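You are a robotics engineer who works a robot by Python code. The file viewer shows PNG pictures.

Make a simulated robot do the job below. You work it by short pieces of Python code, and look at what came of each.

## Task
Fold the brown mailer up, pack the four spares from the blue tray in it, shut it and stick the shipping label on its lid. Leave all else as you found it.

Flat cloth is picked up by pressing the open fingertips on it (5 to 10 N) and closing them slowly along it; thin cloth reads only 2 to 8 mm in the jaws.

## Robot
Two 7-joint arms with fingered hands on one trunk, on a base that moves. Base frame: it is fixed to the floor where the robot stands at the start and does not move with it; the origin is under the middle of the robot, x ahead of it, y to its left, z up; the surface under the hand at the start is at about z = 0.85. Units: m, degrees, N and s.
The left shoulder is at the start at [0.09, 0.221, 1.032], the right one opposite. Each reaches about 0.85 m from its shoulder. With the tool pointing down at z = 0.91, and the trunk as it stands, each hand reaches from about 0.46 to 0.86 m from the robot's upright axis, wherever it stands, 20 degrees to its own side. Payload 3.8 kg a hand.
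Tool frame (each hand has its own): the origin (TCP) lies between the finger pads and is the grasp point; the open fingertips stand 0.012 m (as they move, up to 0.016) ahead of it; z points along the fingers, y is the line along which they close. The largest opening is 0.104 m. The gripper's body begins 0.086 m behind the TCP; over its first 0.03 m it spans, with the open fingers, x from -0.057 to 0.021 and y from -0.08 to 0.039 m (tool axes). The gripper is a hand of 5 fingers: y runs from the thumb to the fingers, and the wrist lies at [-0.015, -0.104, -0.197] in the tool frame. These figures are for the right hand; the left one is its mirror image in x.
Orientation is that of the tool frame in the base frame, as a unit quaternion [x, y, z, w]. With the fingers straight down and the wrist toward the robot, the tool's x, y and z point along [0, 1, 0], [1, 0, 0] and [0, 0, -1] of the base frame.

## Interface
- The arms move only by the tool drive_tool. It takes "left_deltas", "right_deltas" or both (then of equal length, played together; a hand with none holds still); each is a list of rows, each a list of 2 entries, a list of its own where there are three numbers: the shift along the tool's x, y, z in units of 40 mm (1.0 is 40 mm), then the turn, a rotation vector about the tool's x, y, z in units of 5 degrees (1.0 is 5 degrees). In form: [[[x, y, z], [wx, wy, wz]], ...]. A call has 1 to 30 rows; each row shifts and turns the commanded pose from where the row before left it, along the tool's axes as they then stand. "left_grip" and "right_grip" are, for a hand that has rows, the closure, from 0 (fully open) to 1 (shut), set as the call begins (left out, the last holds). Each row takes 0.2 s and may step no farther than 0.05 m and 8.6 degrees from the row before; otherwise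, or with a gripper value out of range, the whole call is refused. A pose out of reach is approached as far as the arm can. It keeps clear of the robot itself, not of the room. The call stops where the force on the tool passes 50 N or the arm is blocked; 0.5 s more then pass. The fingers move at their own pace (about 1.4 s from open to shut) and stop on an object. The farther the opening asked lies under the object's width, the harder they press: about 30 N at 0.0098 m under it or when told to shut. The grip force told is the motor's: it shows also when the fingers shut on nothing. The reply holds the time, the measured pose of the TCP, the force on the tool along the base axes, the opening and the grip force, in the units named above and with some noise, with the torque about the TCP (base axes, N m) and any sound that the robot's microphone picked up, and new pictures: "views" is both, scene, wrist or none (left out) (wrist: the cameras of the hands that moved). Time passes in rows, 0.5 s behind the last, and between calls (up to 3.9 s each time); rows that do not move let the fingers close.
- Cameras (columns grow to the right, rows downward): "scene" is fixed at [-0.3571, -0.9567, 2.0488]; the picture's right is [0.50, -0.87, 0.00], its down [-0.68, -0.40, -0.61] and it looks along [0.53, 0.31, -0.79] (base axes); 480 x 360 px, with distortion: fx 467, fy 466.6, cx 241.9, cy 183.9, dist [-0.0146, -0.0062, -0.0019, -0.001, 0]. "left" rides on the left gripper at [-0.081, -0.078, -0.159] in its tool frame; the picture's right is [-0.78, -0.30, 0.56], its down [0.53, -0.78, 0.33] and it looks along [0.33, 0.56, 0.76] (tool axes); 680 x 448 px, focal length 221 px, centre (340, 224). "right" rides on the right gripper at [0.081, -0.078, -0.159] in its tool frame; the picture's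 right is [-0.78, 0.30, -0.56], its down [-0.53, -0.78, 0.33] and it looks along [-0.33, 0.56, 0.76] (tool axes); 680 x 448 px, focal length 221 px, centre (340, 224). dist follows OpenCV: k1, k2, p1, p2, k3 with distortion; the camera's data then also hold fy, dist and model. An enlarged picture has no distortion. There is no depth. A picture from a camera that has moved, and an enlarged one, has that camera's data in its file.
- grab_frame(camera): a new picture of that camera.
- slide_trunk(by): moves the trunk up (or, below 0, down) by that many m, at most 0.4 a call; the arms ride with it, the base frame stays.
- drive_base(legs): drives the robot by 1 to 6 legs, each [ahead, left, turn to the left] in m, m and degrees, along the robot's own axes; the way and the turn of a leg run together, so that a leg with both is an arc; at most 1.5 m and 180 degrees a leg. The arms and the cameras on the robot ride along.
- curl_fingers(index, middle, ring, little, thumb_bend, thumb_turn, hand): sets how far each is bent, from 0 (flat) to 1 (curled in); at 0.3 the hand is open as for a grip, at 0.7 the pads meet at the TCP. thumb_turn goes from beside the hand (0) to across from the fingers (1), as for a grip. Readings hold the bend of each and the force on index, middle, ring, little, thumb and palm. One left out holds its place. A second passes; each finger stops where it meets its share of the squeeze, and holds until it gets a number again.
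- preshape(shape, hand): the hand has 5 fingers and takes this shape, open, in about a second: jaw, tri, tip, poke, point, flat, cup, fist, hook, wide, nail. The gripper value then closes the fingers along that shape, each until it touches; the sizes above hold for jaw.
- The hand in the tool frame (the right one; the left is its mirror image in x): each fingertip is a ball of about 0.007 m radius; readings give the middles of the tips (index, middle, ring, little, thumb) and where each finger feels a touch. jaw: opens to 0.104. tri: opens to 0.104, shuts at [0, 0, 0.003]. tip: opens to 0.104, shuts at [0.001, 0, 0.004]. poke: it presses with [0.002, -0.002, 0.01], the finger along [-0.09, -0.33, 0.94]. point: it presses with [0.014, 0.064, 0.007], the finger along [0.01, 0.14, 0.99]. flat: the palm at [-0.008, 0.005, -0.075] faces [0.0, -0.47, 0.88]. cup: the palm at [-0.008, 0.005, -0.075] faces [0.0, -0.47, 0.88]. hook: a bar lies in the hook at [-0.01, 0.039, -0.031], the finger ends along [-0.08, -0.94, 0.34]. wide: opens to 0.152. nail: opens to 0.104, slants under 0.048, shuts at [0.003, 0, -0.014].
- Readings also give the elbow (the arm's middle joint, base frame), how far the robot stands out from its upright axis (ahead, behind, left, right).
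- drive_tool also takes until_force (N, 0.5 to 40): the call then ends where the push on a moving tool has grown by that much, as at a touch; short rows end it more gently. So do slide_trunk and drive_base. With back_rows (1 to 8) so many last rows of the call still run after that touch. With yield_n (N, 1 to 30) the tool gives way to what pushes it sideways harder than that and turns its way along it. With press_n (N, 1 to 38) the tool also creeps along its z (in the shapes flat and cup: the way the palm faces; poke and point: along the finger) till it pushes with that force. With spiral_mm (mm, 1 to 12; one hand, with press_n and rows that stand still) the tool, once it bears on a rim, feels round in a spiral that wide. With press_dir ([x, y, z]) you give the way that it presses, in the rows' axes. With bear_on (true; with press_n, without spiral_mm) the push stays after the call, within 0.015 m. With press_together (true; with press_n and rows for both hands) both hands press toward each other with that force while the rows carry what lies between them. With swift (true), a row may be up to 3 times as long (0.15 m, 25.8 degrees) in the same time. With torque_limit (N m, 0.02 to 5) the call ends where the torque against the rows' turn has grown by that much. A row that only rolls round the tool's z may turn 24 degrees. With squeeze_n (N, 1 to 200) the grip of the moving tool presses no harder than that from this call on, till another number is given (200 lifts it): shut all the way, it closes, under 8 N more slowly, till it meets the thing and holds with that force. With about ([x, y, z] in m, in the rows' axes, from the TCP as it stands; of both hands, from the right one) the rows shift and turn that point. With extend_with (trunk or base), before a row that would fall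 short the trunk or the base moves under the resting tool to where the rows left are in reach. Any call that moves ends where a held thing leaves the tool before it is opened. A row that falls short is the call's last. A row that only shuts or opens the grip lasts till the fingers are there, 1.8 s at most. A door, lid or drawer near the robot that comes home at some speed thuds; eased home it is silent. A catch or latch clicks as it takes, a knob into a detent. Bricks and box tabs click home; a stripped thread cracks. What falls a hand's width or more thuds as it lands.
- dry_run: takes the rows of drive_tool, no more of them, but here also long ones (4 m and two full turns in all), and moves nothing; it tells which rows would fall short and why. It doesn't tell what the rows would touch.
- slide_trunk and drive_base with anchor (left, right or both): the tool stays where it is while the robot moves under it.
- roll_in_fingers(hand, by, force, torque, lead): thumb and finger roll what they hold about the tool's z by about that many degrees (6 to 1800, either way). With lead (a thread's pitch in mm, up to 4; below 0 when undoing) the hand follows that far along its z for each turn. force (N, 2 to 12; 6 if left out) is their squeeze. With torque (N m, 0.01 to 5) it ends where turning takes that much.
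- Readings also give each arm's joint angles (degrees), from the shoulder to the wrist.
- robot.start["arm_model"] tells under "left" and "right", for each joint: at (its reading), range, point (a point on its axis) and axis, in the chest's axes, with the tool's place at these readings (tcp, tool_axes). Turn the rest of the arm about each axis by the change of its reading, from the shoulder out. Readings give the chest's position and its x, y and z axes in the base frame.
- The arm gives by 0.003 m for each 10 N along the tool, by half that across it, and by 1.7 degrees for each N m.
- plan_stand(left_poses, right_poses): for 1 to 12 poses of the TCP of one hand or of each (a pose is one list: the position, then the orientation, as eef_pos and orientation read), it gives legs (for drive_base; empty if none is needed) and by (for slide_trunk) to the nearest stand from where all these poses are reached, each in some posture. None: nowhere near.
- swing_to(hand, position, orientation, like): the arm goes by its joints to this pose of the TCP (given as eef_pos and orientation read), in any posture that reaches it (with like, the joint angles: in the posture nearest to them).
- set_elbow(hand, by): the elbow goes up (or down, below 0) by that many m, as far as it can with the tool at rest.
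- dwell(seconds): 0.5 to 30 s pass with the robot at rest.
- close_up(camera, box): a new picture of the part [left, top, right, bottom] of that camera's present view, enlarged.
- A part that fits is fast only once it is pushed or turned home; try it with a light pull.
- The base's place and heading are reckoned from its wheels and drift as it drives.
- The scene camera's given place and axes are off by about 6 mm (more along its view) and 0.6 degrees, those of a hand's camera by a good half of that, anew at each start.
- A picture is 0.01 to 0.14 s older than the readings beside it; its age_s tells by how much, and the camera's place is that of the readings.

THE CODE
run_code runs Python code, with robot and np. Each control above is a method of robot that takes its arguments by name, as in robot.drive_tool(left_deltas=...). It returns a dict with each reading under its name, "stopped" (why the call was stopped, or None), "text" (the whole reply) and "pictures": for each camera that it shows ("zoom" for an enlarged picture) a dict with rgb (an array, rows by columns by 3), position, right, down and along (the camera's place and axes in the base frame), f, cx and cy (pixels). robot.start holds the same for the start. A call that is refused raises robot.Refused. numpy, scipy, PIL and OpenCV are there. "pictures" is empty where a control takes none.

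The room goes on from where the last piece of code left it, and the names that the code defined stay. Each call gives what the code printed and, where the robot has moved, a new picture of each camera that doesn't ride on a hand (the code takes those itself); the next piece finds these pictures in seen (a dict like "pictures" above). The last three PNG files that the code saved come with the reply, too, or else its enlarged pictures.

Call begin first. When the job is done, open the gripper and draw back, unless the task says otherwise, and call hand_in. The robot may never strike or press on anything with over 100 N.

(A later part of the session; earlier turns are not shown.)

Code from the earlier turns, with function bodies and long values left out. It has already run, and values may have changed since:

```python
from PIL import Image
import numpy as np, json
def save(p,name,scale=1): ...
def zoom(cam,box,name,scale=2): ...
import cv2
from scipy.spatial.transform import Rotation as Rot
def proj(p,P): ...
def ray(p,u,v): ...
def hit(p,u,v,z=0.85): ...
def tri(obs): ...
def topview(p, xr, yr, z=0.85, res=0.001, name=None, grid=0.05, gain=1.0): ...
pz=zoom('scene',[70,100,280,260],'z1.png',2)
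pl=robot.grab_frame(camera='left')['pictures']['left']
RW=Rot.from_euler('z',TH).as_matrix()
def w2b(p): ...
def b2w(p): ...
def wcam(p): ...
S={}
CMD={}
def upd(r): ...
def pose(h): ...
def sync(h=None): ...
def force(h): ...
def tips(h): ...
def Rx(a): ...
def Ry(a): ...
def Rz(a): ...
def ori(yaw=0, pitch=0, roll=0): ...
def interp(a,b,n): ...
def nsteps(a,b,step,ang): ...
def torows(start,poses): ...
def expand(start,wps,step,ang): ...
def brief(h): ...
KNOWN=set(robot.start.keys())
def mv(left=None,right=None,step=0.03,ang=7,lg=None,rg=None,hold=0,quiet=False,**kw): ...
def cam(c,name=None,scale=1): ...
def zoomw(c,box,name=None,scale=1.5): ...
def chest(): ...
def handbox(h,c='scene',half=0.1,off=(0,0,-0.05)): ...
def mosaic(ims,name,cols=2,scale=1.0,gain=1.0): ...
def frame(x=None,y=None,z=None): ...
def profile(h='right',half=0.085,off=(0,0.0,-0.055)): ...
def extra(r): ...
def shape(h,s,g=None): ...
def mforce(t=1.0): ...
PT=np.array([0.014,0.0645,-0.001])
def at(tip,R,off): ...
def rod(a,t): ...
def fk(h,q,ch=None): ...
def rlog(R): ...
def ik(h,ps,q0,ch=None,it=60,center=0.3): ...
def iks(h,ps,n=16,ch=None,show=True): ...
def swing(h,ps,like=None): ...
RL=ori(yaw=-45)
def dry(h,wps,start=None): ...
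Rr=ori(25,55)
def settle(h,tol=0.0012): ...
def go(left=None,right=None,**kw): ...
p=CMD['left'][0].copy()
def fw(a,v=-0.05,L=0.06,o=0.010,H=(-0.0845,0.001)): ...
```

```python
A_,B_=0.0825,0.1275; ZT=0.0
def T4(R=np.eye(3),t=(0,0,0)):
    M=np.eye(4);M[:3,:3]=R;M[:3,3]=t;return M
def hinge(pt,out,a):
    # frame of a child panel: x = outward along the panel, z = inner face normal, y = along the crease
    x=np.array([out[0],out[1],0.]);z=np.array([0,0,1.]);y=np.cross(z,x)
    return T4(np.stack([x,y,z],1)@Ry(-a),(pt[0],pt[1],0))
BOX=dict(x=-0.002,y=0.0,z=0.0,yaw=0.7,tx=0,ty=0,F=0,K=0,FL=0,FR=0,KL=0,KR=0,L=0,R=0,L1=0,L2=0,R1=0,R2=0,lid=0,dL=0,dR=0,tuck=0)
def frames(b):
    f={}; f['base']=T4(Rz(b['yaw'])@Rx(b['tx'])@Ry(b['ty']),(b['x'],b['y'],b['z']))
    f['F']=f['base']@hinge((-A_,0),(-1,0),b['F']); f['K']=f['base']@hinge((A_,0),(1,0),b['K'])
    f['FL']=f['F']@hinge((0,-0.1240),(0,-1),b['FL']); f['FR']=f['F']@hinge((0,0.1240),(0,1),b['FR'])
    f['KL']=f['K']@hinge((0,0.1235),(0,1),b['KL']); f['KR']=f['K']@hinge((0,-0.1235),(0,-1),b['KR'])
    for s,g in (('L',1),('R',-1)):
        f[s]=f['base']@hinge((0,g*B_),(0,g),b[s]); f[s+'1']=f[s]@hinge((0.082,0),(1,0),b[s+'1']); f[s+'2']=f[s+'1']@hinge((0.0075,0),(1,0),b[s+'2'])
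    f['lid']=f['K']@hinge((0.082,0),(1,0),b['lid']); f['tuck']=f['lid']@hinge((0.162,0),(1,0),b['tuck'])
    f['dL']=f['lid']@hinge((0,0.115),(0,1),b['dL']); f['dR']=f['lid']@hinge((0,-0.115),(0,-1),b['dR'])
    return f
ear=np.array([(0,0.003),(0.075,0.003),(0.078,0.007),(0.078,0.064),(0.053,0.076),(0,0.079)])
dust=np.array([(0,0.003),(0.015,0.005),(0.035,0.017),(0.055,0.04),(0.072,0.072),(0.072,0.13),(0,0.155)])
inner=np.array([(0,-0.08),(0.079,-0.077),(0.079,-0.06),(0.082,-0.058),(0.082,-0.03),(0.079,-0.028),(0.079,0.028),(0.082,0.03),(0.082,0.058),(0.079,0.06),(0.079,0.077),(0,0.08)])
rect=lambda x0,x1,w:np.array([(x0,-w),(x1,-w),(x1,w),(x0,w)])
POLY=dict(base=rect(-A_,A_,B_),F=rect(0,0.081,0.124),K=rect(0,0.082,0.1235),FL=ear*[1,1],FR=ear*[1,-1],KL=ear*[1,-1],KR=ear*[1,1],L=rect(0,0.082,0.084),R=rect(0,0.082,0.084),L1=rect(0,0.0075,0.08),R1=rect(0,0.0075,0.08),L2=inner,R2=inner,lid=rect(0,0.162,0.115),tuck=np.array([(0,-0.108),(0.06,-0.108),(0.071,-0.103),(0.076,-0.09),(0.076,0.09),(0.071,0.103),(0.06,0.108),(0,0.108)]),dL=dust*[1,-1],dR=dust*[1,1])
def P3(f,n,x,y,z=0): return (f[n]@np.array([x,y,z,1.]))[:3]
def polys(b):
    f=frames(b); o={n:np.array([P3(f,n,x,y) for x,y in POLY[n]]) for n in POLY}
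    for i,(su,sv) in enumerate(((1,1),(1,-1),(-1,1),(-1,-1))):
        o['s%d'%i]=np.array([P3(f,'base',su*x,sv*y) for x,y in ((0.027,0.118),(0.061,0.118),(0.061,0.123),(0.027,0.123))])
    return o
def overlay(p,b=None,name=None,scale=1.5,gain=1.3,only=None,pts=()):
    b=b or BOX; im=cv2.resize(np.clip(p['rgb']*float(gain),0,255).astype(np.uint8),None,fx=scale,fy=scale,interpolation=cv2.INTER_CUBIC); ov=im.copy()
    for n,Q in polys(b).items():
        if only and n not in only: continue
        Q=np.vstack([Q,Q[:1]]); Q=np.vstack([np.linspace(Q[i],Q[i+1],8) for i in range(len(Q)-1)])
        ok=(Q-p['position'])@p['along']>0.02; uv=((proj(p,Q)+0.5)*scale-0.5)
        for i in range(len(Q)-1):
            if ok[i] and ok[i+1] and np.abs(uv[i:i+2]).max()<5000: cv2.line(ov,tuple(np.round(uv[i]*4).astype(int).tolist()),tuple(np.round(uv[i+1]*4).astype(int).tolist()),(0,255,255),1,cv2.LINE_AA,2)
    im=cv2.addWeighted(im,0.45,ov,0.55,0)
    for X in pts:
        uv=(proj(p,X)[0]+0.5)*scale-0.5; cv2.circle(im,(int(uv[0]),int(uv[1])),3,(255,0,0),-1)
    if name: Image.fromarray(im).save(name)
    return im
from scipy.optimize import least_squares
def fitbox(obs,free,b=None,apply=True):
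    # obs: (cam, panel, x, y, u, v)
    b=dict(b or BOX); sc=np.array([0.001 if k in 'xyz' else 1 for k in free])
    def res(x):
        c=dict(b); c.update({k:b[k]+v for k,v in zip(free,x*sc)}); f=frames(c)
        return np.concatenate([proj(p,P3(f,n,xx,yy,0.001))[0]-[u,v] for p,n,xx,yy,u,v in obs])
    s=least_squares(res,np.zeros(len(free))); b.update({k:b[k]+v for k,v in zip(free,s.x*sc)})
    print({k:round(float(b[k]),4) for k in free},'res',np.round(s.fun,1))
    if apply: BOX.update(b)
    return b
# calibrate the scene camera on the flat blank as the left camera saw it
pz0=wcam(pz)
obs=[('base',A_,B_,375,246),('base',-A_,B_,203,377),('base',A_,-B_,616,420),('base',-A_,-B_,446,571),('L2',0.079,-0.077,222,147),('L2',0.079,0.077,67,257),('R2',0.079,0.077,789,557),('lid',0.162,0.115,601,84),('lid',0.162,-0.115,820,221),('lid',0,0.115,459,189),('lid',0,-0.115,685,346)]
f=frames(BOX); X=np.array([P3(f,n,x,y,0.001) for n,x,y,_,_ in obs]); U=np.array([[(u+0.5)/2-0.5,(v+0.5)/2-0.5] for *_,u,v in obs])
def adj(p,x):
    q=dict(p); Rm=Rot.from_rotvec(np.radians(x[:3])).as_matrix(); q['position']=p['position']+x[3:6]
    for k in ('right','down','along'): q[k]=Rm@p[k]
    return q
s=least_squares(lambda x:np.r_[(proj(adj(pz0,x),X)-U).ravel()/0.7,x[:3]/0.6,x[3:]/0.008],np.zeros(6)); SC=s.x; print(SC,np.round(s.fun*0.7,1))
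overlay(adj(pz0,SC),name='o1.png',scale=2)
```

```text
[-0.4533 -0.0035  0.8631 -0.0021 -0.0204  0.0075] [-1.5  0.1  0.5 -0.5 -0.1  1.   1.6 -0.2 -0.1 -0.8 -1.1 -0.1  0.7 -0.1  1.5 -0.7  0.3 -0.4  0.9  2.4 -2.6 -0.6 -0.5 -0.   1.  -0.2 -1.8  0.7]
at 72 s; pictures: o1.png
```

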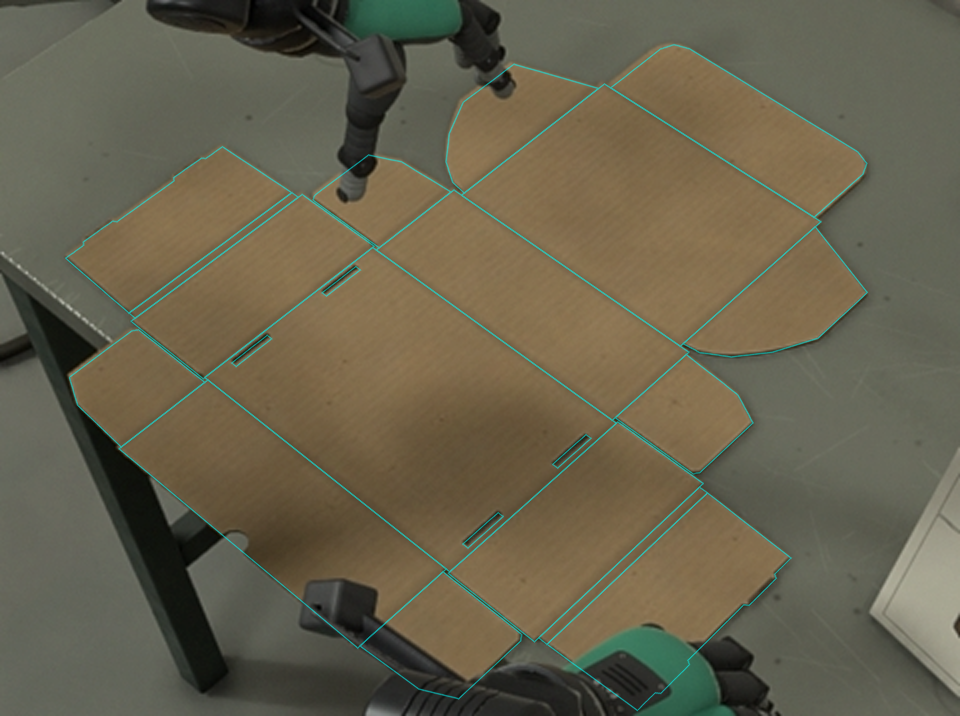

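```python
def cam(c,name=None,scale=1):
    p=wcam(robot.grab_frame(camera=c)['pictures'][c])
    if c=='scene': p=adj(p,SC)
    if name: save(p,name,scale)
    return p
def zoomw(c,box,name=None,scale=1.5):
    p=wcam(robot.close_up(camera=c,box=[int(round(b)) for b in box])['pictures']['zoom'])
    if c=='scene': p=adj(p,SC)
    if name: save(p,name,scale)
    return p
SOFF=np.zeros(3)
def O(p,s,*items): return [(p,n,x,y,(u+0.5)/s-0.5,(v+0.5)/s-0.5) for n,x,y,u,v in items]
p1=zoomw('scene',[70,100,280,260]); p2=cam('left')
obs=O(p1,1.5,('R2',0.079,0.077,635,356),('R2',0.079,-0.077,556,477),('L2',0.079,0.077,46,216),('lid',0.162,0.115,421,40),('lid',0.162,-0.115,602,119),('lid',0,-0.115,527,219))+O(p2,1,('F',0.081,-0.012,571,149),('base',-0.061,0.1205,415,380),('base',-0.061,-0.1205,439,90))
BOX['F']=60
fitbox(obs,['x','y','yaw','F'])
overlay(p1,name='o1.png'); overlay(p2,name='o2.png',scale=1)
print(tips('left'),tips('right')[0])
```

```text
{'x': 0.0257, 'y': -0.0065, 'yaw': 11.1363, 'F': 54.5054} res [ 2.1 -0.2 -1.2  1.4 -0.9  2.3 -0.4 -0.1 -0.  -1.4 -3.4 -0.2 -0.7  4.5  3.2 -6.4  1.4  0.7]
[[ 0.0583  0.0035  0.0113]
 [ 0.0714  0.0142  0.0109]
 [ 0.0844  0.0268  0.0148]
 [ 0.0916  0.0396  0.0336]
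 [-0.0188  0.0865  0.011 ]] [-0.0943 -0.0529  0.0613]
at 73 s; pictures: o1.png, o2.png
```

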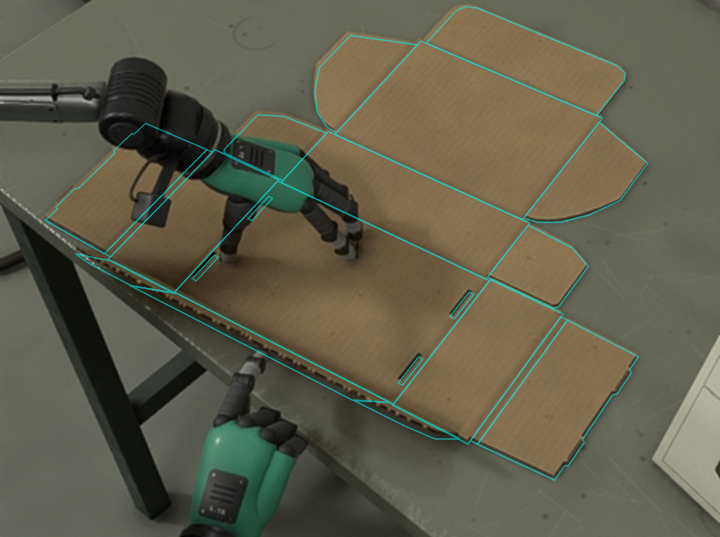

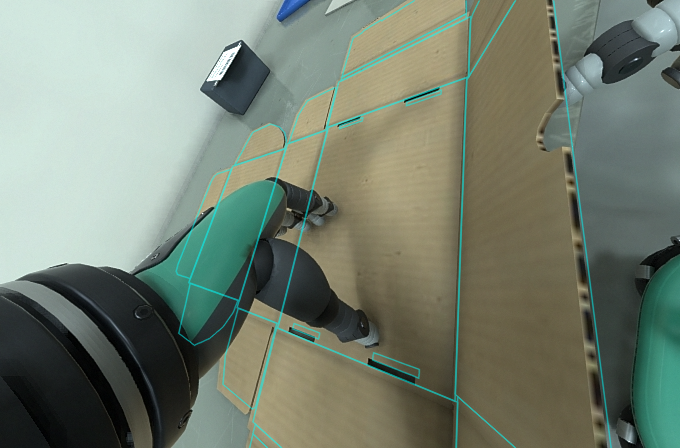

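```python
for t in ([-0.105,-0.052,0.05],[-0.115,-0.052,0.042],[-0.13,-0.052,0.035],[-0.17,-0.052,0.03]):
    mv(right=[at(t,Rr,PT)],step=0.006,quiet=True); print(tips('right')[0],mforce(),S['right_finger forces'][0])
p1=zoomw('scene',[70,100,280,260]); p2=cam('left'); p3=cam('right')
mosaic([overlay(p2,scale=1),overlay(p3,scale=1)],'o2.png',cols=2)
overlay(p1,name='o1.png')
```

```text
>> left_touch: [-, [0.0092, 0.0604, 0.012], -, -, -]
   >> right_touch: [[0.0108, 0.0681, 0.0062], -, -, -, -]
[-0.1062 -0.0543  0.047 ] {'left': array([-0.57,  0.52,  5.24]), 'right': array([-0.92, -0.35, -0.97])} 1.0
   >> left_touch: [-, [0.0094, 0.0623, 0.0119], -, -, -]
[-0.1167 -0.0523  0.0387] {'left': array([-0.58,  0.92,  5.  ]), 'right': array([-0.31,  0.14,  0.17])} 0.0
   >> left_touch: [-, [0.0087, 0.0619, 0.0123], -, -, -]
[-0.1322 -0.0549  0.0329] {'left': array([-0.93,  0.43,  4.79]), 'right': array([-0.19,  0.05,  0.06])} 0.0
   >> left_touch: [-, [0.009, 0.0614, 0.0105], -, -, -]
[-0.1723 -0.0544  0.0289] {'left': array([-0.55,  0.64,  4.46]), 'right': array([0.1 , 0.06, 0.14])} 0.0
at 82 s; pictures: scene, o2.png, o1.png
```

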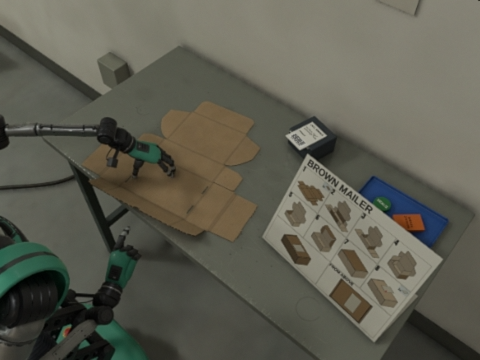

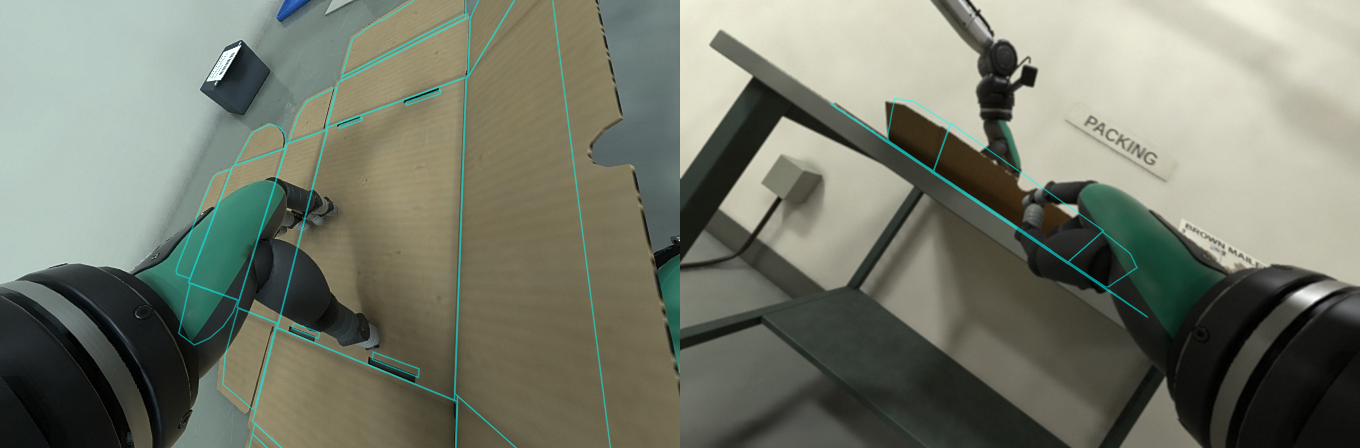

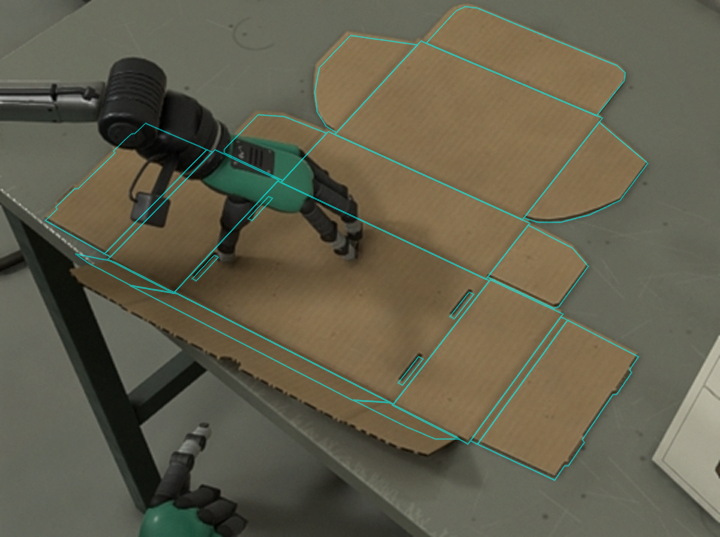

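```python
obs=O(p1,1.5,('R2',0.079,0.077,635,356),('R2',0.079,-0.077,556,477),('L2',0.079,0.077,46,216),('lid',0.162,0.115,421,40),('lid',0.162,-0.115,602,119),('lid',0,-0.115,527,219))+O(p2,1,('F',0.081,-0.012,633,166),('F',0.081,0.012,621,120),('base',-0.061,0.1205,417,380),('base',-0.061,-0.1205,439,90),('base',-0.027,0.1205,368,362),('base',0.027,0.1205,314,339),('base',0.061,-0.1205,337,125))
fitbox(obs,['x','y','yaw','F']); fitbox(obs,['x','y','yaw','F','z'],apply=False)
pz=zoomw('left',[560,90,680,200],'z1.png',1)
```

```text
{'x': 0.0243, 'y': -0.0055, 'yaw': 11.1255, 'F': 36.3162} res [ 0.9  0.  -2.5  1.8 -2.1  2.5 -1.4  0.1 -1.  -1.2 -4.5  0.  -2.6  4.8 -1.   1.7  2.5 -4.2  2.3  0.9  4.8 -4.2  4.4 -2.   2.3  1.4]
{'x': 0.0246, 'y': -0.0047, 'yaw': 10.8774, 'F': 36.7319, 'z': 0.0035} res [ 0.4 -1.1 -3.5  0.5 -2.5 -0.1 -0.9 -1.7 -0.7 -2.5 -4.6 -1.5 -1.   2.9  0.5 -1.7 -0.9 -2.   1.5 -1.3  1.2 -2.7  0.8 -1.4  0.7 -0.2]
at 82 s; pictures: z1.png
```

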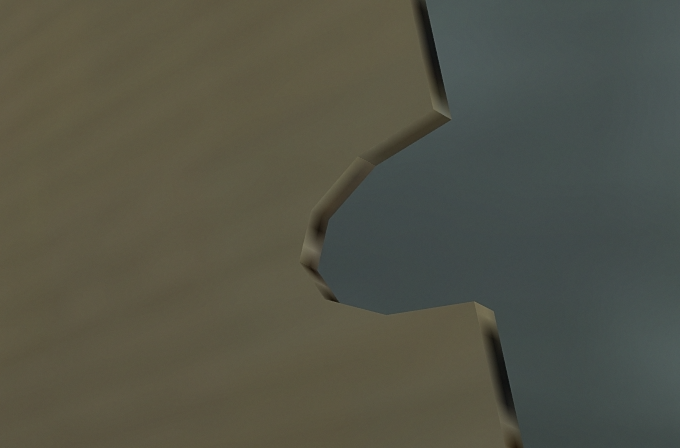

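```python
BOX['z']=0.0015
plw=wcam(pl); ps0=cam('scene')
print('card front-left foot',hit(plw,897/1.5,250/1.5,0),hit(ps0,262.5,237,0))
print('card rear-left foot',hit(plw,780/1.5,149/1.5,0))
print('card front-right foot',hit(ps0,375,343,0))
for n,uv in (('table far-left',(180,46)),('near-left',(42,136)),('far-right',(475,213))): print(n,hit(ps0,*uv,0))
print('disp',hit(plw,595/1.5,187/1.5,0),hit(plw,663/1.5,149/1.5,0))
print('tray',hit(ps0,372,176.5,0.015),hit(ps0,449,220,0.015))
A0=hit(plw,897/1.5,250/1.5,0); B0=hit(plw,780/1.5,149/1.5,0); mid=(A0+B0)/2; d=ray(ps0,307.5,153.5)
t=np.linspace(1,2,1000); Q=ps0['position']+t[:,None]*d; i=np.argmin(np.linalg.norm((Q-mid)[:,:2],axis=1)); print('card top-left',Q[i],mid)
```

```text
card front-left foot [ 0.0806 -0.3685 -0.    ] [ 0.0815 -0.3648  0.    ]
card rear-left foot [ 0.2709 -0.3895  0.    ]
card front-right foot [ 0.0281 -0.7886  0.    ]
table far-left [0.5702 0.4902 0.    ]
near-left [-0.1147  0.4821  0.    ]
far-right [ 0.5882 -0.8105  0.    ]
disp [ 0.4356 -0.1891  0.    ] [ 0.4057 -0.303   0.    ]
tray [ 0.4873 -0.4926  0.015 ] [ 0.497  -0.7607  0.015 ]
card top-left [ 0.1903 -0.4056  0.3171] [ 0.1758 -0.379  -0.    ]
at 82 s; pictures: none, as the robot has not moved
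```

```python
Rr2=ori(45,10)
ps=(np.array([-0.12,-0.17,0.16]),Rr2); iks('right',ps)
dry('right',[at([-0.19,-0.09,0.10],Rr,PT),ps])
```

```text
none
right 6 right hand would fall short: row 3, 4, 5, 6 (row 3: joint 4 at its end (1 is at the shoulder); short by 0.006 m and 2.0 degrees; another posture of the arm reaches the last pose; with extend_with the robot looks for a place from which the rows are in reach)
at 82 s; pictures: scene
```

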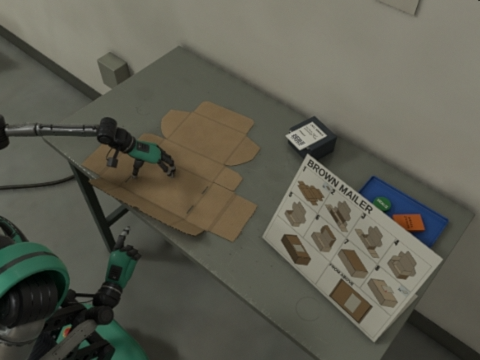

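```python
print(chest(),S['trunk travel left (down, up)'],S['robot x, y, heading'])
for h in ('left','right'):
    p,R,pts,_=fk(h,S[h+'_joint angles']); print(h,p,pose(h)[0],'wrist dist',np.linalg.norm(pts[5]-pts[1]),S[h+'_joint angles'])
for q4 in (2,30,60,90,110,120,130,144):
    p,R,pts,_=fk('right',[0,30,-30,q4,0,0,0]); print(q4,round(np.linalg.norm(pts[5]-pts[1]),3),end='; ')
for P in ([-0.12,-0.17,0.16],[-0.05,-0.15,0.15],[-0.06,-0.1,0.08]):
    print(P); iks('right',(np.array(P),Rr2))
```

```text
(array([-0.543 , -0.001 ,  0.3548]), array([[ 0.9962, -0.002 ,  0.0869],
       [ 0.0021,  1.    ,  0.0002],
       [-0.0869, -0.0001,  0.9962]])) [-0.275, 0.181] [-0.2514, -0.195, -10.3]
left [0.019  0.0506 0.0146] [0.021  0.0501 0.0133] wrist dist 0.4862920583778256 [64.4, 35.4, -71.8, 88.4, 62.2, -51.1, 5.2]
right [-0.2009 -0.0813 -0.0223] [-0.2001 -0.0817 -0.0224] wrist dist 0.36339313977998916 [-42.0, 3.3, -7.4, 119.8, 134.6, -24.9, -139.9]
2 0.621; 30 0.614; 60 0.567; 90 0.481; 110 0.405; 120 0.363; 130 0.317; 144 0.25; [-0.12, -0.17, 0.16]
  none
[-0.05, -0.15, 0.15]
  none
[-0.06, -0.1, 0.08]
  none
at 82 s; pictures: none, as the robot has not moved
```

```python
for q0 in ([53,30,-57,92,42,-63,21],[20,50,-50,110,60,-60,0],[14,80,64,120,96,-115,23]):
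    for P in ([-0.05,-0.15,0.15],[0.02,-0.05,0.015]):
        q,e,mg,pts=ik('right',(np.array(P),Rr2),q0); print(np.round(q),round(e,4),mg,pts[5],pts[3])
print(Rr2)
```

```text
[ 52.  63. -45. 118.  74. -56.   2.] 0.0034 25.61396891953025 [-0.136  -0.2569  0.3266] [-0.3773 -0.4715  0.2619]
[ 52.  37. -60.  93.  56. -45.   2.] 0.0034 50.72100247210098 [-0.0669 -0.1584  0.1903] [-0.3117 -0.3787  0.1936]
[ 45.  60. -38. 118.  72. -59.   1.] 0.0034 25.519037639084488 [-0.1366 -0.2582  0.3256] [-0.3793 -0.4645  0.242 ]
[ 46.  34. -52.  93.  53. -50.  -2.] 0.0034 50.79506864074912 [-0.0664 -0.1568  0.1915] [-0.3202 -0.3659  0.1728]
[ 44.  58. -35. 118.  72. -61.   0.] 0.0034 25.69194234659011 [-0.1358 -0.258   0.3261] [-0.3787 -0.4609  0.2351]
[ 47.  35. -52.  93.  53. -49.  -1.] 0.0034 50.59039838419912 [-0.0674 -0.1577  0.1905] [-0.3205 -0.3677  0.174 ]
[[-0.7071  0.6964  0.1228]
 [ 0.7071  0.6964  0.1228]
 [ 0.      0.1736 -0.9848]]
at 82 s; pictures: none, as the robot has not moved
```

```python
def chest():
    return b2w(S['chest position']), Rot.from_matrix(RW.T@np.array(S['chest axes']).T).as_matrix()
ps=(np.array([-0.05,-0.17,0.17]),Rr2); o=iks('right',ps)
dry('right',[at([-0.17,-0.08,0.10],Rr,PT),at([-0.05,-0.13,0.17],ori(40,40),PT)])
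```

```text
r [ 39  56 -25 118  73 -67  -4] marg 26 elbow [-0.38 -0.46  0.22] wrist [-0.14 -0.28  0.35]
  r [-36 119  33 118 107 -23  -4] marg 26 elbow [-0.38 -0.47  0.45] wrist [-0.14 -0.28  0.35]
  r [-25 133  17 118 -37  11 149] marg 14 elbow [-0.38 -0.43  0.51] wrist [-0.14 -0.28  0.35]
right 3 every row is in reach
at 82 s; pictures: scene
```

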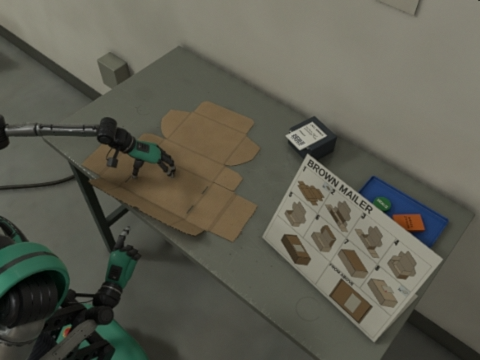

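```python
mv(right=[at([-0.17,-0.08,0.10],Rr,PT),at([-0.04,-0.14,0.19],ori(40,40),PT)])
q0=np.array(S['right_joint angles']); q1=o[0][0]
for t in np.linspace(0,1,6): print(fk('right',q0+(q1-q0)*t)[0])
dry('right',[ps])
```

```text
>> left_touch: [-, [0.0091, 0.062, 0.0114], -, -, -]
R p [-0.0693 -0.183   0.1458] err [-0.9 -1.  -2. ] 0.4deg F [-0.5  0.6  0.4] w 0.0000 gf 0.0 ff [0.0, 0.1, 0.0, 0.0, 0.0, 0.0] q [0, 85, -16, 128, 146, 1, -73]
[-0.0701 -0.1826  0.146 ]
[-0.0801 -0.1534  0.1679]
[-0.0886 -0.1385  0.1727]
[-0.0871 -0.1378  0.1681]
[-0.0734 -0.1494  0.1645]
[-0.0504 -0.1697  0.1709]
right 3 right hand would fall short: row 1, 2, 3 (row 1: joint 3, 5 at its end (1 is at the shoulder); short by 0.006 m and 5.0 degrees; another posture of the arm reaches the last pose; with extend_with the robot looks for a place from which the rows are in reach)
at 85 s; pictures: scene
```

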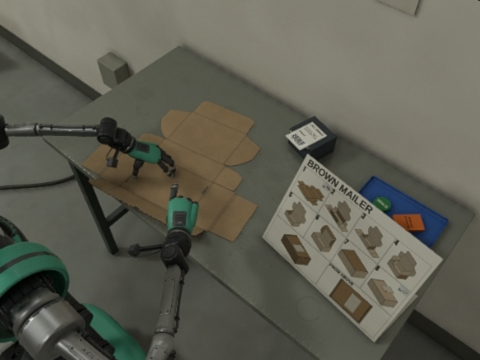

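```python
def extra(r):
    for line in r['text'].split('\n'):
        k=line.split(':')[0]
        if k not in KNOWN and line.strip() and 'joints allow' not in k and 'mean force' not in k and '_touch' not in k and not line.startswith('stopped in row'): print('   >>',line)
swing('right',ps,q1)
sync('left')
mv(left=[CMD['left']],hold=6,press_n=12,bear_on=True); print(tips('left'),S['left_bend'])
def BF(b=None):
    b=b or BOX; return np.array([b['x'],b['y'],0.]),Rz(b['yaw'])
def bp(p,R=None,b=None):
    c,M=BF(b); P=c+M@np.asarray(p,float); return P if R is None else (P,M@R)
def tob(p,b=None):
    c,M=BF(b); return (np.asarray(p)-c)@M
def dragposes(h,x,y,yaw,n=None):
    p,R=CMD[h]; pb=tob(p); Rb=BF()[1].T@R
    n=n or int(max(abs(yaw-BOX['yaw'])/3,np.hypot(x-BOX['x'],y-BOX['y'])/0.008))+1
    return [bp(pb,Rb,dict(x=BOX['x']+(x-BOX['x'])*t,y=BOX['y']+(y-BOX['y'])*t,yaw=BOX['yaw']+(yaw-BOX['yaw'])*t)) for t in np.arange(1,n+1)/n]
W=dragposes('left',0.045,0.01,45); dry('left',W[-1:])
```

```text
R p [-0.0501 -0.1693  0.1704] err [-0.1  0.7  0.4] 0.3deg F [-0.3 -0.2  0.5] w 0.0000 gf 0.0 ff [0.0, 0.1, 0.0, 0.0, 0.1, 0.0] q [39, 56, -25, 118, 73, -67, -3]
   >> left_still pressing with: 12
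L p [0.0209 0.0504 0.0128] err [-0.2  0.3 -0.6] 0.8deg F [-2.   3.  12.2] w 0.0961 gf 0.1 ff [0.0, 11.0, 0.0, 0.0, 1.0, 0.1] q [64, 36, -72, 88, 62, -50, 5]
L p [0.0209 0.0504 0.0128] err [0. 0. 0.] 0.0deg F [-2.   3.  12.2] w 0.0961 gf 0.1 ff [0.0, 11.0, 0.0, 0.0, 1.0, 0.1] q [64, 36, -72, 88, 62, -50, 5]
[[ 0.0577  0.0042  0.0112]
 [ 0.0706  0.0169  0.0119]
 [ 0.0838  0.0274  0.0149]
 [ 0.0908  0.0404  0.0338]
 [-0.0213  0.0922  0.0109]] [0.3, 0.3, 0.3, 0.3, 0.36, 0.97]
left 3 every row is in reach
at 89 s; pictures: scene
```

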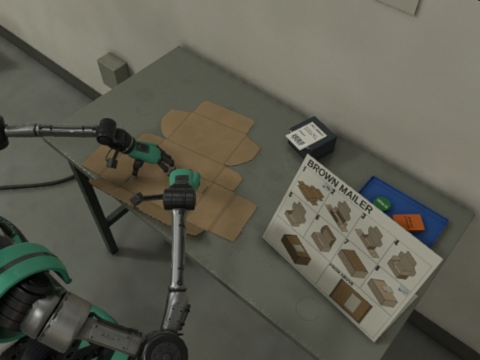

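```python
def press(h,N,share=0.5,it=3,rows=3):
    for k in range(it):
        ff=S[h+'_finger forces']; tot=sum(ff[:5]); p,R=CMD[h]
        if k>0 or tot>2:
            e=share-ff[4]/max(tot,1e-3)
            if k>0 and abs(e)<0.12: break
            lev=abs(S[h+'_fingertips'][1][1]-S[h+'_fingertips'][4][1])
            R=R@Rx(-np.clip(e*N*lev*1.7*1.3+np.sign(e)*0.3,-2.5,2.5))
        mv(**{h:[(p,R)]},hold=rows,press_n=N,bear_on=True,quiet=True)
    brief(h)
press('left',12)
W=dragposes('left',0.045,0.01,45)
mv(left=W,press_n=12,bear_on=True)
b=dict(BOX,x=0.045,y=0.01,yaw=45)
p1=zoomw('scene',[60,80,280,260]); overlay(p1,b,name='o1.png'); p2=cam('left'); overlay(p2,b,name='o2.png',scale=1)
```

```text
>> left_still pressing with: 12
   >> left_still pressing with: 12
   >> left_still pressing with: 12
L p [0.0217 0.0492 0.0127] err [0. 0. 0.] 0.0deg F [ 0.8 -0.8 13.1] w 0.0938 gf 0.0 ff [0.0, 6.6, 0.0, 0.0, 6.4, 0.0] q [64, 35, -72, 88, 62, -50, 5]
   >> left_still pressing with: 12
L p [0.0112 0.0555 0.012 ] err [-1.2  1.5 -0.7] 0.4deg F [ 0.5 -0.6 12.2] w 0.0939 gf 0.0 ff [0.0, 5.5, 0.1, 0.1, 6.8, 0.0] q [59, 33, -69, 98, 31, -68, 52]
L p [0.0112 0.0555 0.012 ] err [0. 0. 0.] 0.0deg F [ 0.5 -0.6 12.2] w 0.0939 gf 0.0 ff [0.0, 5.5, 0.1, 0.1, 6.8, 0.0] q [59, 33, -69, 98, 31, -68, 52]
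at 100 s; pictures: scene, o1.png, o2.png
```

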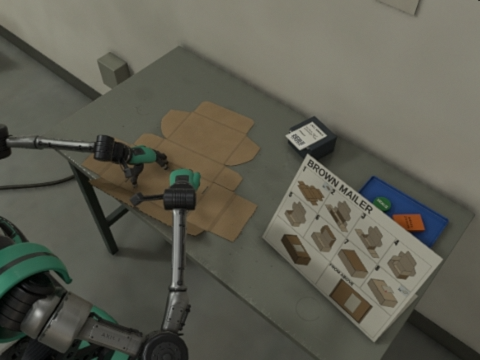

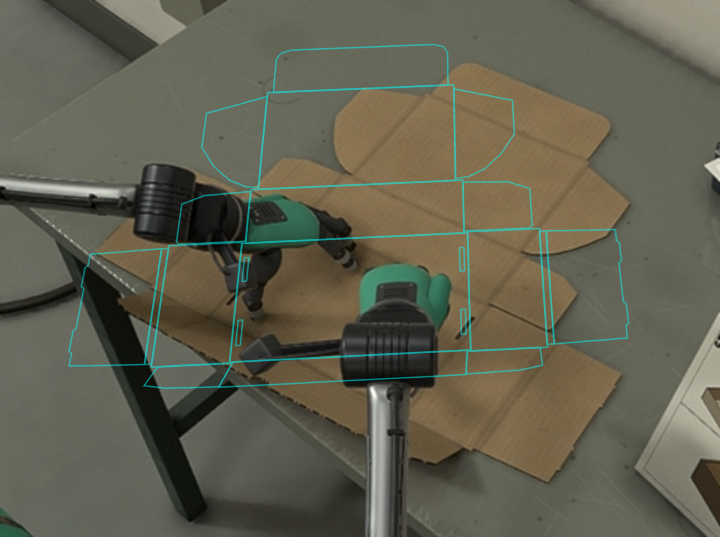

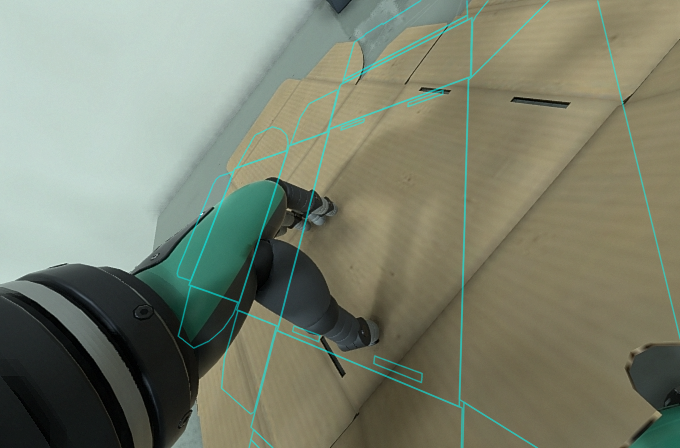

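```python
p,R=CMD['left']
for k in range(3):
    p=CMD['left'][0]+[0.008,0.005,0]
    mv(left=[(p,R)],step=0.005,press_n=12,bear_on=True,quiet=True); print(pose('left')[0],force('left'),S['left_finger forces'])
p1=zoomw('scene',[60,80,280,260]); overlay(p1,name='o1.png')
```

```text
>> left_still pressing with: 12
[0.0173 0.0573 0.0137] [-3.9804 -2.1463 12.6   ] [0.0, 6.6, 0.1, 0.1, 6.0, 0.1]
   >> left_still pressing with: 12
[0.0257 0.0627 0.013 ] [-4.0966 -0.9477 11.6   ] [0.0, 6.2, 0.1, 0.0, 5.1, 0.0]
   >> left_still pressing with: 12
[0.0331 0.0668 0.0127] [-2.8356 -2.853  11.3   ] [0.1, 6.1, 0.0, 0.0, 4.4, 0.0]
at 106 s; pictures: scene, o1.png
```

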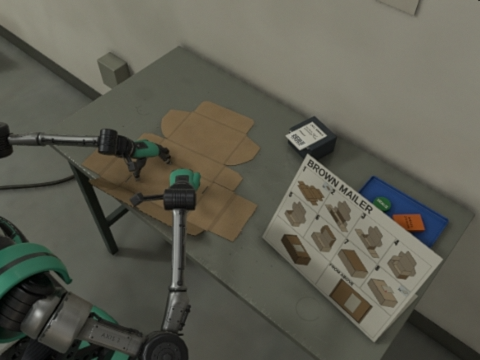

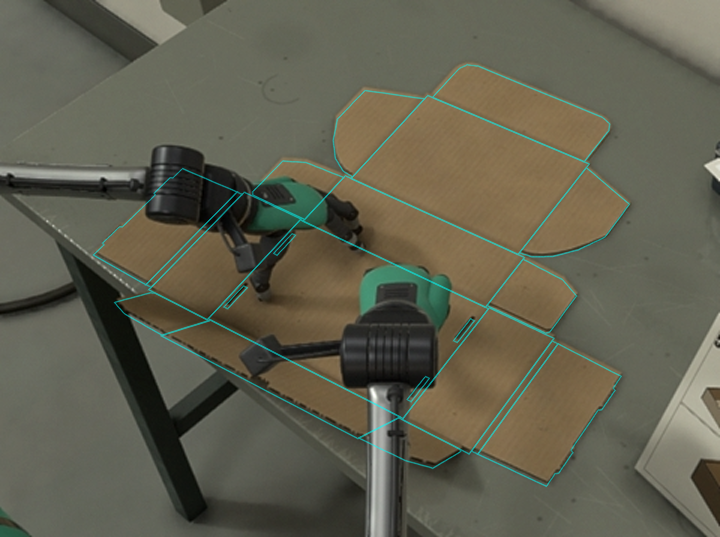

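```python
sync('left'); p,R=CMD['left']
mv(left=[(p+[0,0,0.05],R),([-0.02,0.27,0.16],ori(-30))])
shape('right','jaw',0.55); print(S['right_fingertips'],S['right_grip_width'])
def wallpose(L,v,a=None,b=None):
    b=b or BOX; a=b['F'] if a is None else a; ar=np.radians(a)
    return bp([-A_-L*np.cos(ar),v,0.0015+L*np.sin(ar)],ori(0,90-a),b)
W=[(wallpose(0.12,-0.035)[0]+[0.02,0,0.07],ori(20,35)),wallpose(0.115,-0.035),wallpose(0.058,-0.035)]
dry('right',W+[wallpose(0.058,-0.035,b=dict(BOX,x=0.045,y=0.01,yaw=45))])
```

```text
L p [-0.0183  0.2753  0.1518] err [ 1.7  5.3 -8.2] 0.2deg F [0.  0.4 0.2] w 0.0983 gf 0.1 ff [0.1, 0.1, 0.0, 0.1, 0.0, 0.0] q [61, 70, -51, 106, 80, -63, 2]
[[0.0061, 0.0302, 0.0042], [-0.0112, 0.0304, 0.0045], [-0.0273, 0.0314, 0.001], [-0.0432, 0.0333, -0.0123], [0.0006, -0.0309, 0.0025]] 0.0475
right 9 right hand would fall short: row 3, 4, 5 (row 3: joint 4 at its end (1 is at the shoulder); short by 0.035 m and 10.0 degrees; another posture of the arm reaches the last pose; with extend_with the robot looks for a place from which the rows are in reach)
at 113 s; pictures: scene
```

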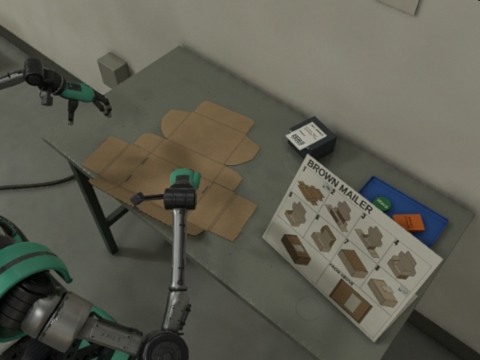

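```python
def trunk(by,**kw):
    r=upd(robot.slide_trunk(by=by,**kw)); extra(r)
    if r['stopped']: print('STOPPED',r['stopped'])
    sync(); print('chest',chest()[0])
trunk(0.07)
W=[(wallpose(0.115,-0.035)[0]+[0.02,0,0.045],ori(20,35)),wallpose(0.105,-0.035),wallpose(0.058,-0.035)]
dry('right',W+[wallpose(0.058,-0.035,b=dict(BOX,x=0.045,y=0.01,yaw=45))])
```

```text
chest [-0.5567 -0.0015  0.4229]
right 9 every row is in reach
at 114 s; pictures: scene
```

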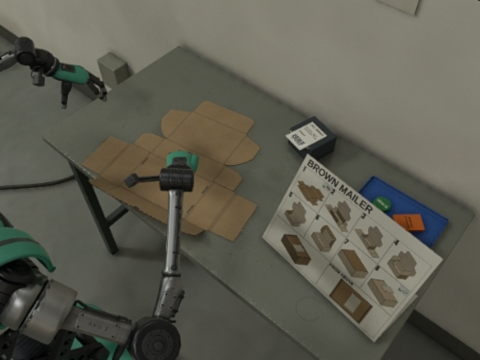

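```python
go(right=W[:2]); mv(right=W[2:],step=0.012)
print(tips('right'))
p3=cam('right'); overlay(p3,name='o2.png',scale=1.3,pts=tips('right'))
```

```text
R p [-0.1319 -0.0721  0.0623] err [ 1.   0.1 -1.4] 0.3deg F [-0.1  0.2  0.7] w 0.0475 gf 0.0 ff [0.0, 0.0, 0.0, 0.1, 0.0, 0.1] q [-15, 32, -40, 116, -90, -37, 104]
R p [-0.0943 -0.0663  0.0352] err [ 1.5 -1.5 -0.6] 0.2deg F [-0.7  0.9 -0.3] w 0.0475 gf 0.0 ff [0.0, 0.0, 0.0, 0.1, 0.0, 0.0] q [-8, 28, -41, 106, -93, -35, 109]
[[-0.0746 -0.0563  0.057 ]
 [-0.0709 -0.0732  0.0571]
 [-0.07   -0.0894  0.06  ]
 [-0.0764 -0.1068  0.0694]
 [-0.1103 -0.0689  0.0088]]
at 119 s; pictures: scene, o2.png
```

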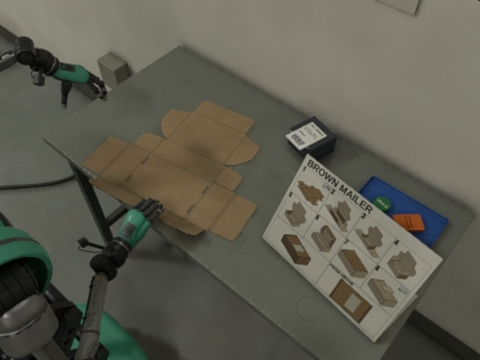

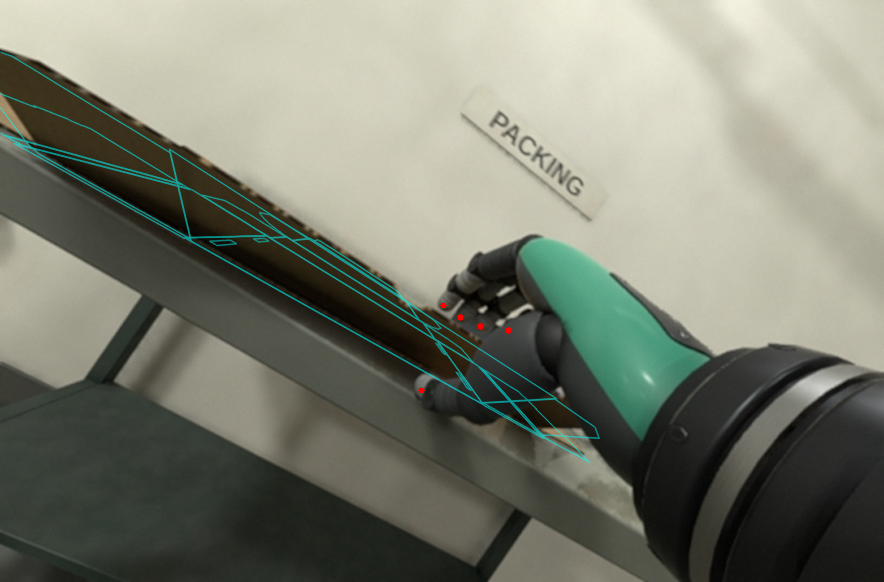

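```python
mv(right=[CMD['right']],rg=1,squeeze_n=15,hold=4); print(S['right_fingertips'])
W=dragposes('right',0.045,0.01,45)
mv(right=W)
b=dict(BOX,x=0.045,y=0.01,yaw=45)
p1=zoomw('scene',[60,80,280,260]); overlay(p1,b,name='o1.png')
```

```text
R p [-0.0944 -0.0661  0.0353] err [ 1.4 -1.3 -0.5] 0.4deg F [0.2 0.1 0.2] w 0.0002 gf 14.9 ff [8.6, 2.1, 3.0, 1.1, 14.5, 0.0] q [-8, 28, -41, 106, -93, -35, 109]
[[0.004, 0.003, 0.004], [-0.0105, 0.0036, 0.0039], [-0.0276, 0.0026, -0.0002], [-0.0429, 0.0025, -0.0115], [-0.0009, -0.0102, 0.0033]]
R p [-0.0234 -0.1053  0.0361] err [-1.7  0.9  0.3] 0.9deg F [ 0.5 -0.3  2. ] w 0.0002 gf 14.5 ff [11.9, 1.6, 0.5, 0.0, 12.8, 0.0] q [83, 36, -146, 85, -83, -63, 173]
at 127 s; pictures: scene, o1.png
```

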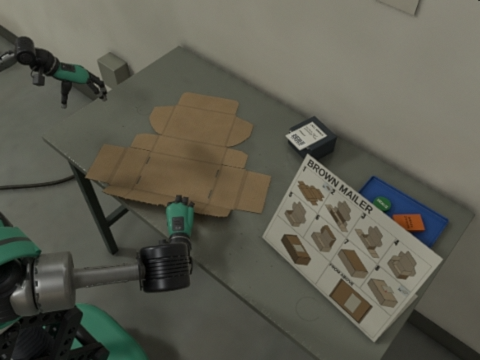

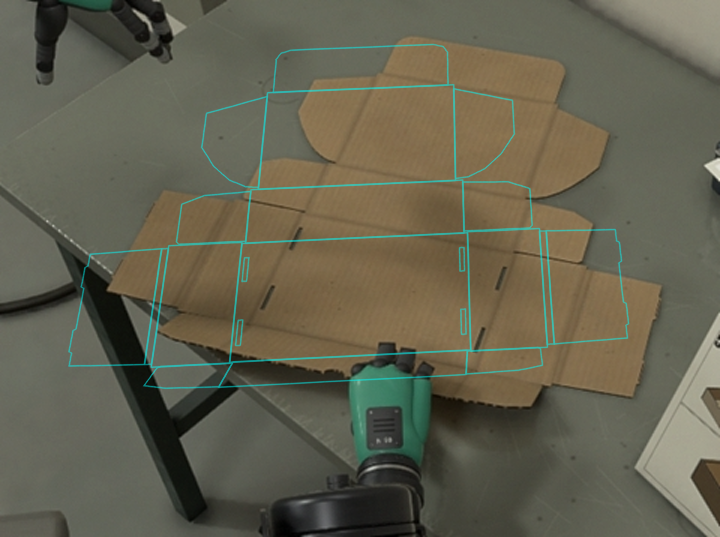

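```python
obs=O(p1,1.5,('R2',0.079,0.077,662,286),('R2',0.079,-0.077,633,396),('L2',0.079,0.077,107,292),('L2',0.079,-0.077,162,191),('lid',0.162,0.115,381,74),('lid',0.162,-0.115,557,105),('lid',0,-0.115,529,197),('lid',0,0.115,335,162),('FR',0.053,-0.076,530,408))
BOX.update(x=0.06,y=-0.03,yaw=30)
fitbox(obs,['x','y','yaw','F'])
overlay(p1,name='o1.png')
```

```text
{'x': 0.0774, 'y': -0.0158, 'yaw': 28.6431, 'F': 32.6576} res [  3.2  -2.5   5.1  -0.8   2.2   2.5   2.2   2.   -1.3  -0.2   0.7  -1.7  -1.4   0.6   2.    2.5 -11.7  -1.4]
at 127 s; pictures: o1.png
```

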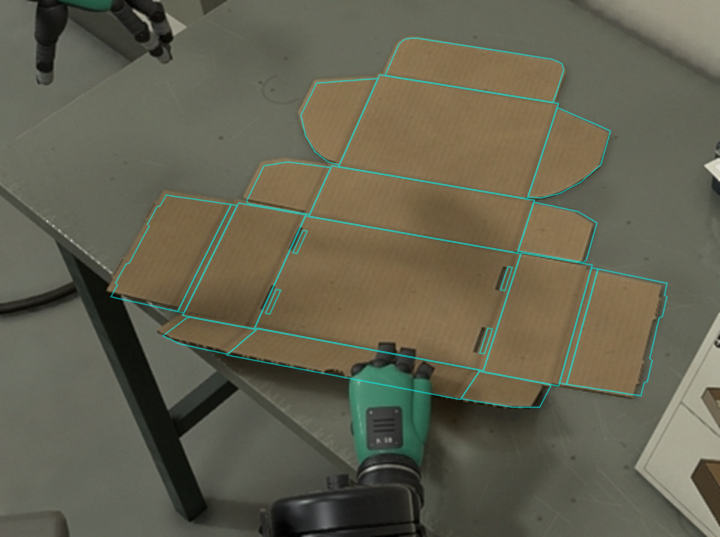

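```python
fitbox(obs[:-1]+O(p1,1.5,('FR',0.078,-0.064,547,386))[:0],['x','y','yaw'])
p,R=CMD['right']; W=[(p+Rz(28.6)@[-0.06,0.0,0],Rz(-6)@R)]
if dry('right',W):
    mv(right=W,step=0.008)
    mv(right=[CMD['right']],rg=0.6,hold=3)
    BOX['x']-=0.06*np.cos(np.radians(28.6)); BOX['y']-=0.06*np.sin(np.radians(28.6))
p1=zoomw('scene',[60,80,280,260]); overlay(p1,name='o1.png')
```

```text
{'x': 0.0751, 'y': -0.0113, 'yaw': 27.7217} res [ 0.4 -0.8  0.5  0.9 -0.1 -0.4  1.3 -0.3 -0.8 -0.9  0.6 -1.  -3.   1.1  1.   1.5]
right 1 every row is in reach
R p [-0.0731 -0.1358  0.035 ] err [ 1.2 -0.9 -0.8] 0.2deg F [0.  1.  1.2] w 0.0002 gf 14.8 ff [11.6, 1.5, 1.7, 0.1, 14.0, 0.0] q [74, 52, -134, 96, -89, -59, 163]
R p [-0.0729 -0.1354  0.0347] err [ 1.5 -0.6 -1.1] 0.5deg F [-0.3 -0.5 -0.3] w 0.0414 gf 0.1 ff [0.0, 0.0, 0.0, 0.1, 0.0, 0.1] q [74, 52, -134, 97, -88, -59, 162]
at 131 s; pictures: scene, o1.png
```

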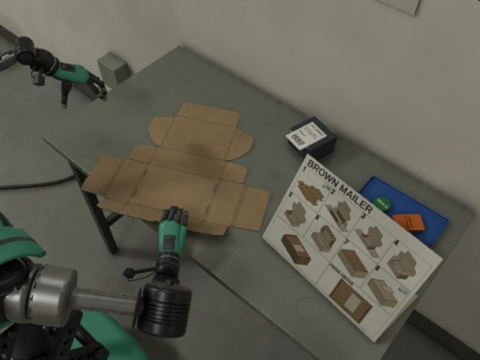

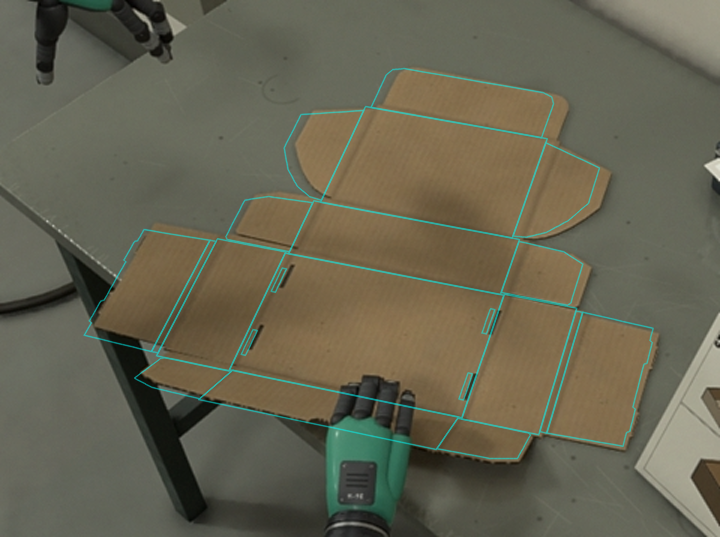

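```python
from scipy import ndimage as ndi
def brown(p):
    a=cv2.GaussianBlur(p['rgb'].astype(np.float32),(0,0),1.0)+4
    r,g,b=a[...,0],a[...,1],a[...,2]
    return (r-g)/(r+g)*2+(r-b)/(r+b)*0.5
def sdf(p,thr=None):
    m=brown(p); thr=thr if thr is not None else 0.24
    M=ndi.binary_opening(m>thr,iterations=1)
    return ndi.distance_transform_edt(~M)-ndi.distance_transform_edt(M)+np.where(M,0.5,-0.5),M
def silpts(p,b,skip=()):
    f=frames(b); H,Wd=p['rgb'].shape[:2]; M=np.zeros((H,Wd),np.uint8); items=[]
    for n in POLY:
        Q=np.array([P3(f,n,x,y) for x,y in POLY[n]])
        if ((Q-p['position'])@p['along']).min()<0.02:
            continue
        cv2.fillPoly(M,[np.round(np.clip(proj(p,Q),-9000,9000)).astype(np.int32)],1)
        if n in skip: continue
        C=np.vstack([POLY[n],POLY[n][:1]])
        for i in range(len(C)-1):
            k=int(np.linalg.norm(C[i+1]-C[i])/0.008)+1
            for t in (np.arange(k)+0.5)/k: items.append((n,)+tuple(C[i]+(C[i+1]-C[i])*t))
    M=ndi.binary_closing(M,iterations=3); D=ndi.distance_transform_edt(M); out={}
    uv=proj(p,np.array([P3(f,*it) for it in items]))
    for it,(u,v) in zip(items,uv):
        if 6<u<Wd-7 and 6<v<H-7 and D[int(round(v)),int(round(u))]<1.6: out.setdefault(it[0],[]).append([it[1],it[2],0,1])
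    return {k:np.array(v) for k,v in out.items()}
THR={}
def autofit(ps_,free,b=None,apply=True,skip=(),scales=(8,3,1.5),thr=None):
    b=dict(b or BOX); sc=np.array([0.001 if k in ('x','y','z') else 0.5 for k in free]); Ds=[sdf(p,thr)[0] for p in ps_]
    for fs in scales:
        SP=[silpts(p,b,skip) for p in ps_]
        def res(x):
            c=dict(b); c.update({k:b[k]+v for k,v in zip(free,x*sc)}); f=frames(c); o=[]
            for p,D,sp in zip(ps_,Ds,SP):
                uv=proj(p,np.vstack([(sp[n]@f[n].T)[:,:3] for n in sp]))
                o.append(ndi.map_coordinates(D,[uv[:,1],uv[:,0]],order=1,mode='nearest')+0.6)
            return np.r_[np.concatenate(o),x*0.02]
        s=least_squares(res,np.zeros(len(free)),loss='cauchy',f_scale=fs,diff_step=None,x_scale=1.0,jac=lambda x:np.stack([(res(x+0.3*e)-res(x-0.3*e))/0.6 for e in np.eye(len(free))],1))
        b.update({k:float(b[k]+v) for k,v in zip(free,s.x*sc)})
    print({k:round(float(b[k]),4 if k in 'xyz' else 1) for k in free},'inl %.2f'%np.mean(np.abs(s.fun)<1.5),len(s.fun))
    if apply: BOX.update(b)
    return b
m=brown(p1); print(np.percentile(m,[5,25,50,60,70,80,95]))
autofit([p1],['x','y','yaw','F'])
mosaic([overlay(p1,scale=1.3),cv2.resize(np.repeat(sdf(p1)[1][...,None],3,2).astype(np.uint8)*255,None,fx=1,fy=1)],'o1.png')
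```

```text
[-0.0132  0.0084  0.0216  0.0505  0.2803  0.2911  0.3015]
{'x': 0.0251, 'y': -0.0452, 'yaw': 26.0, 'F': 34.0} inl 0.71 301
at 131 s; pictures: o1.png
```

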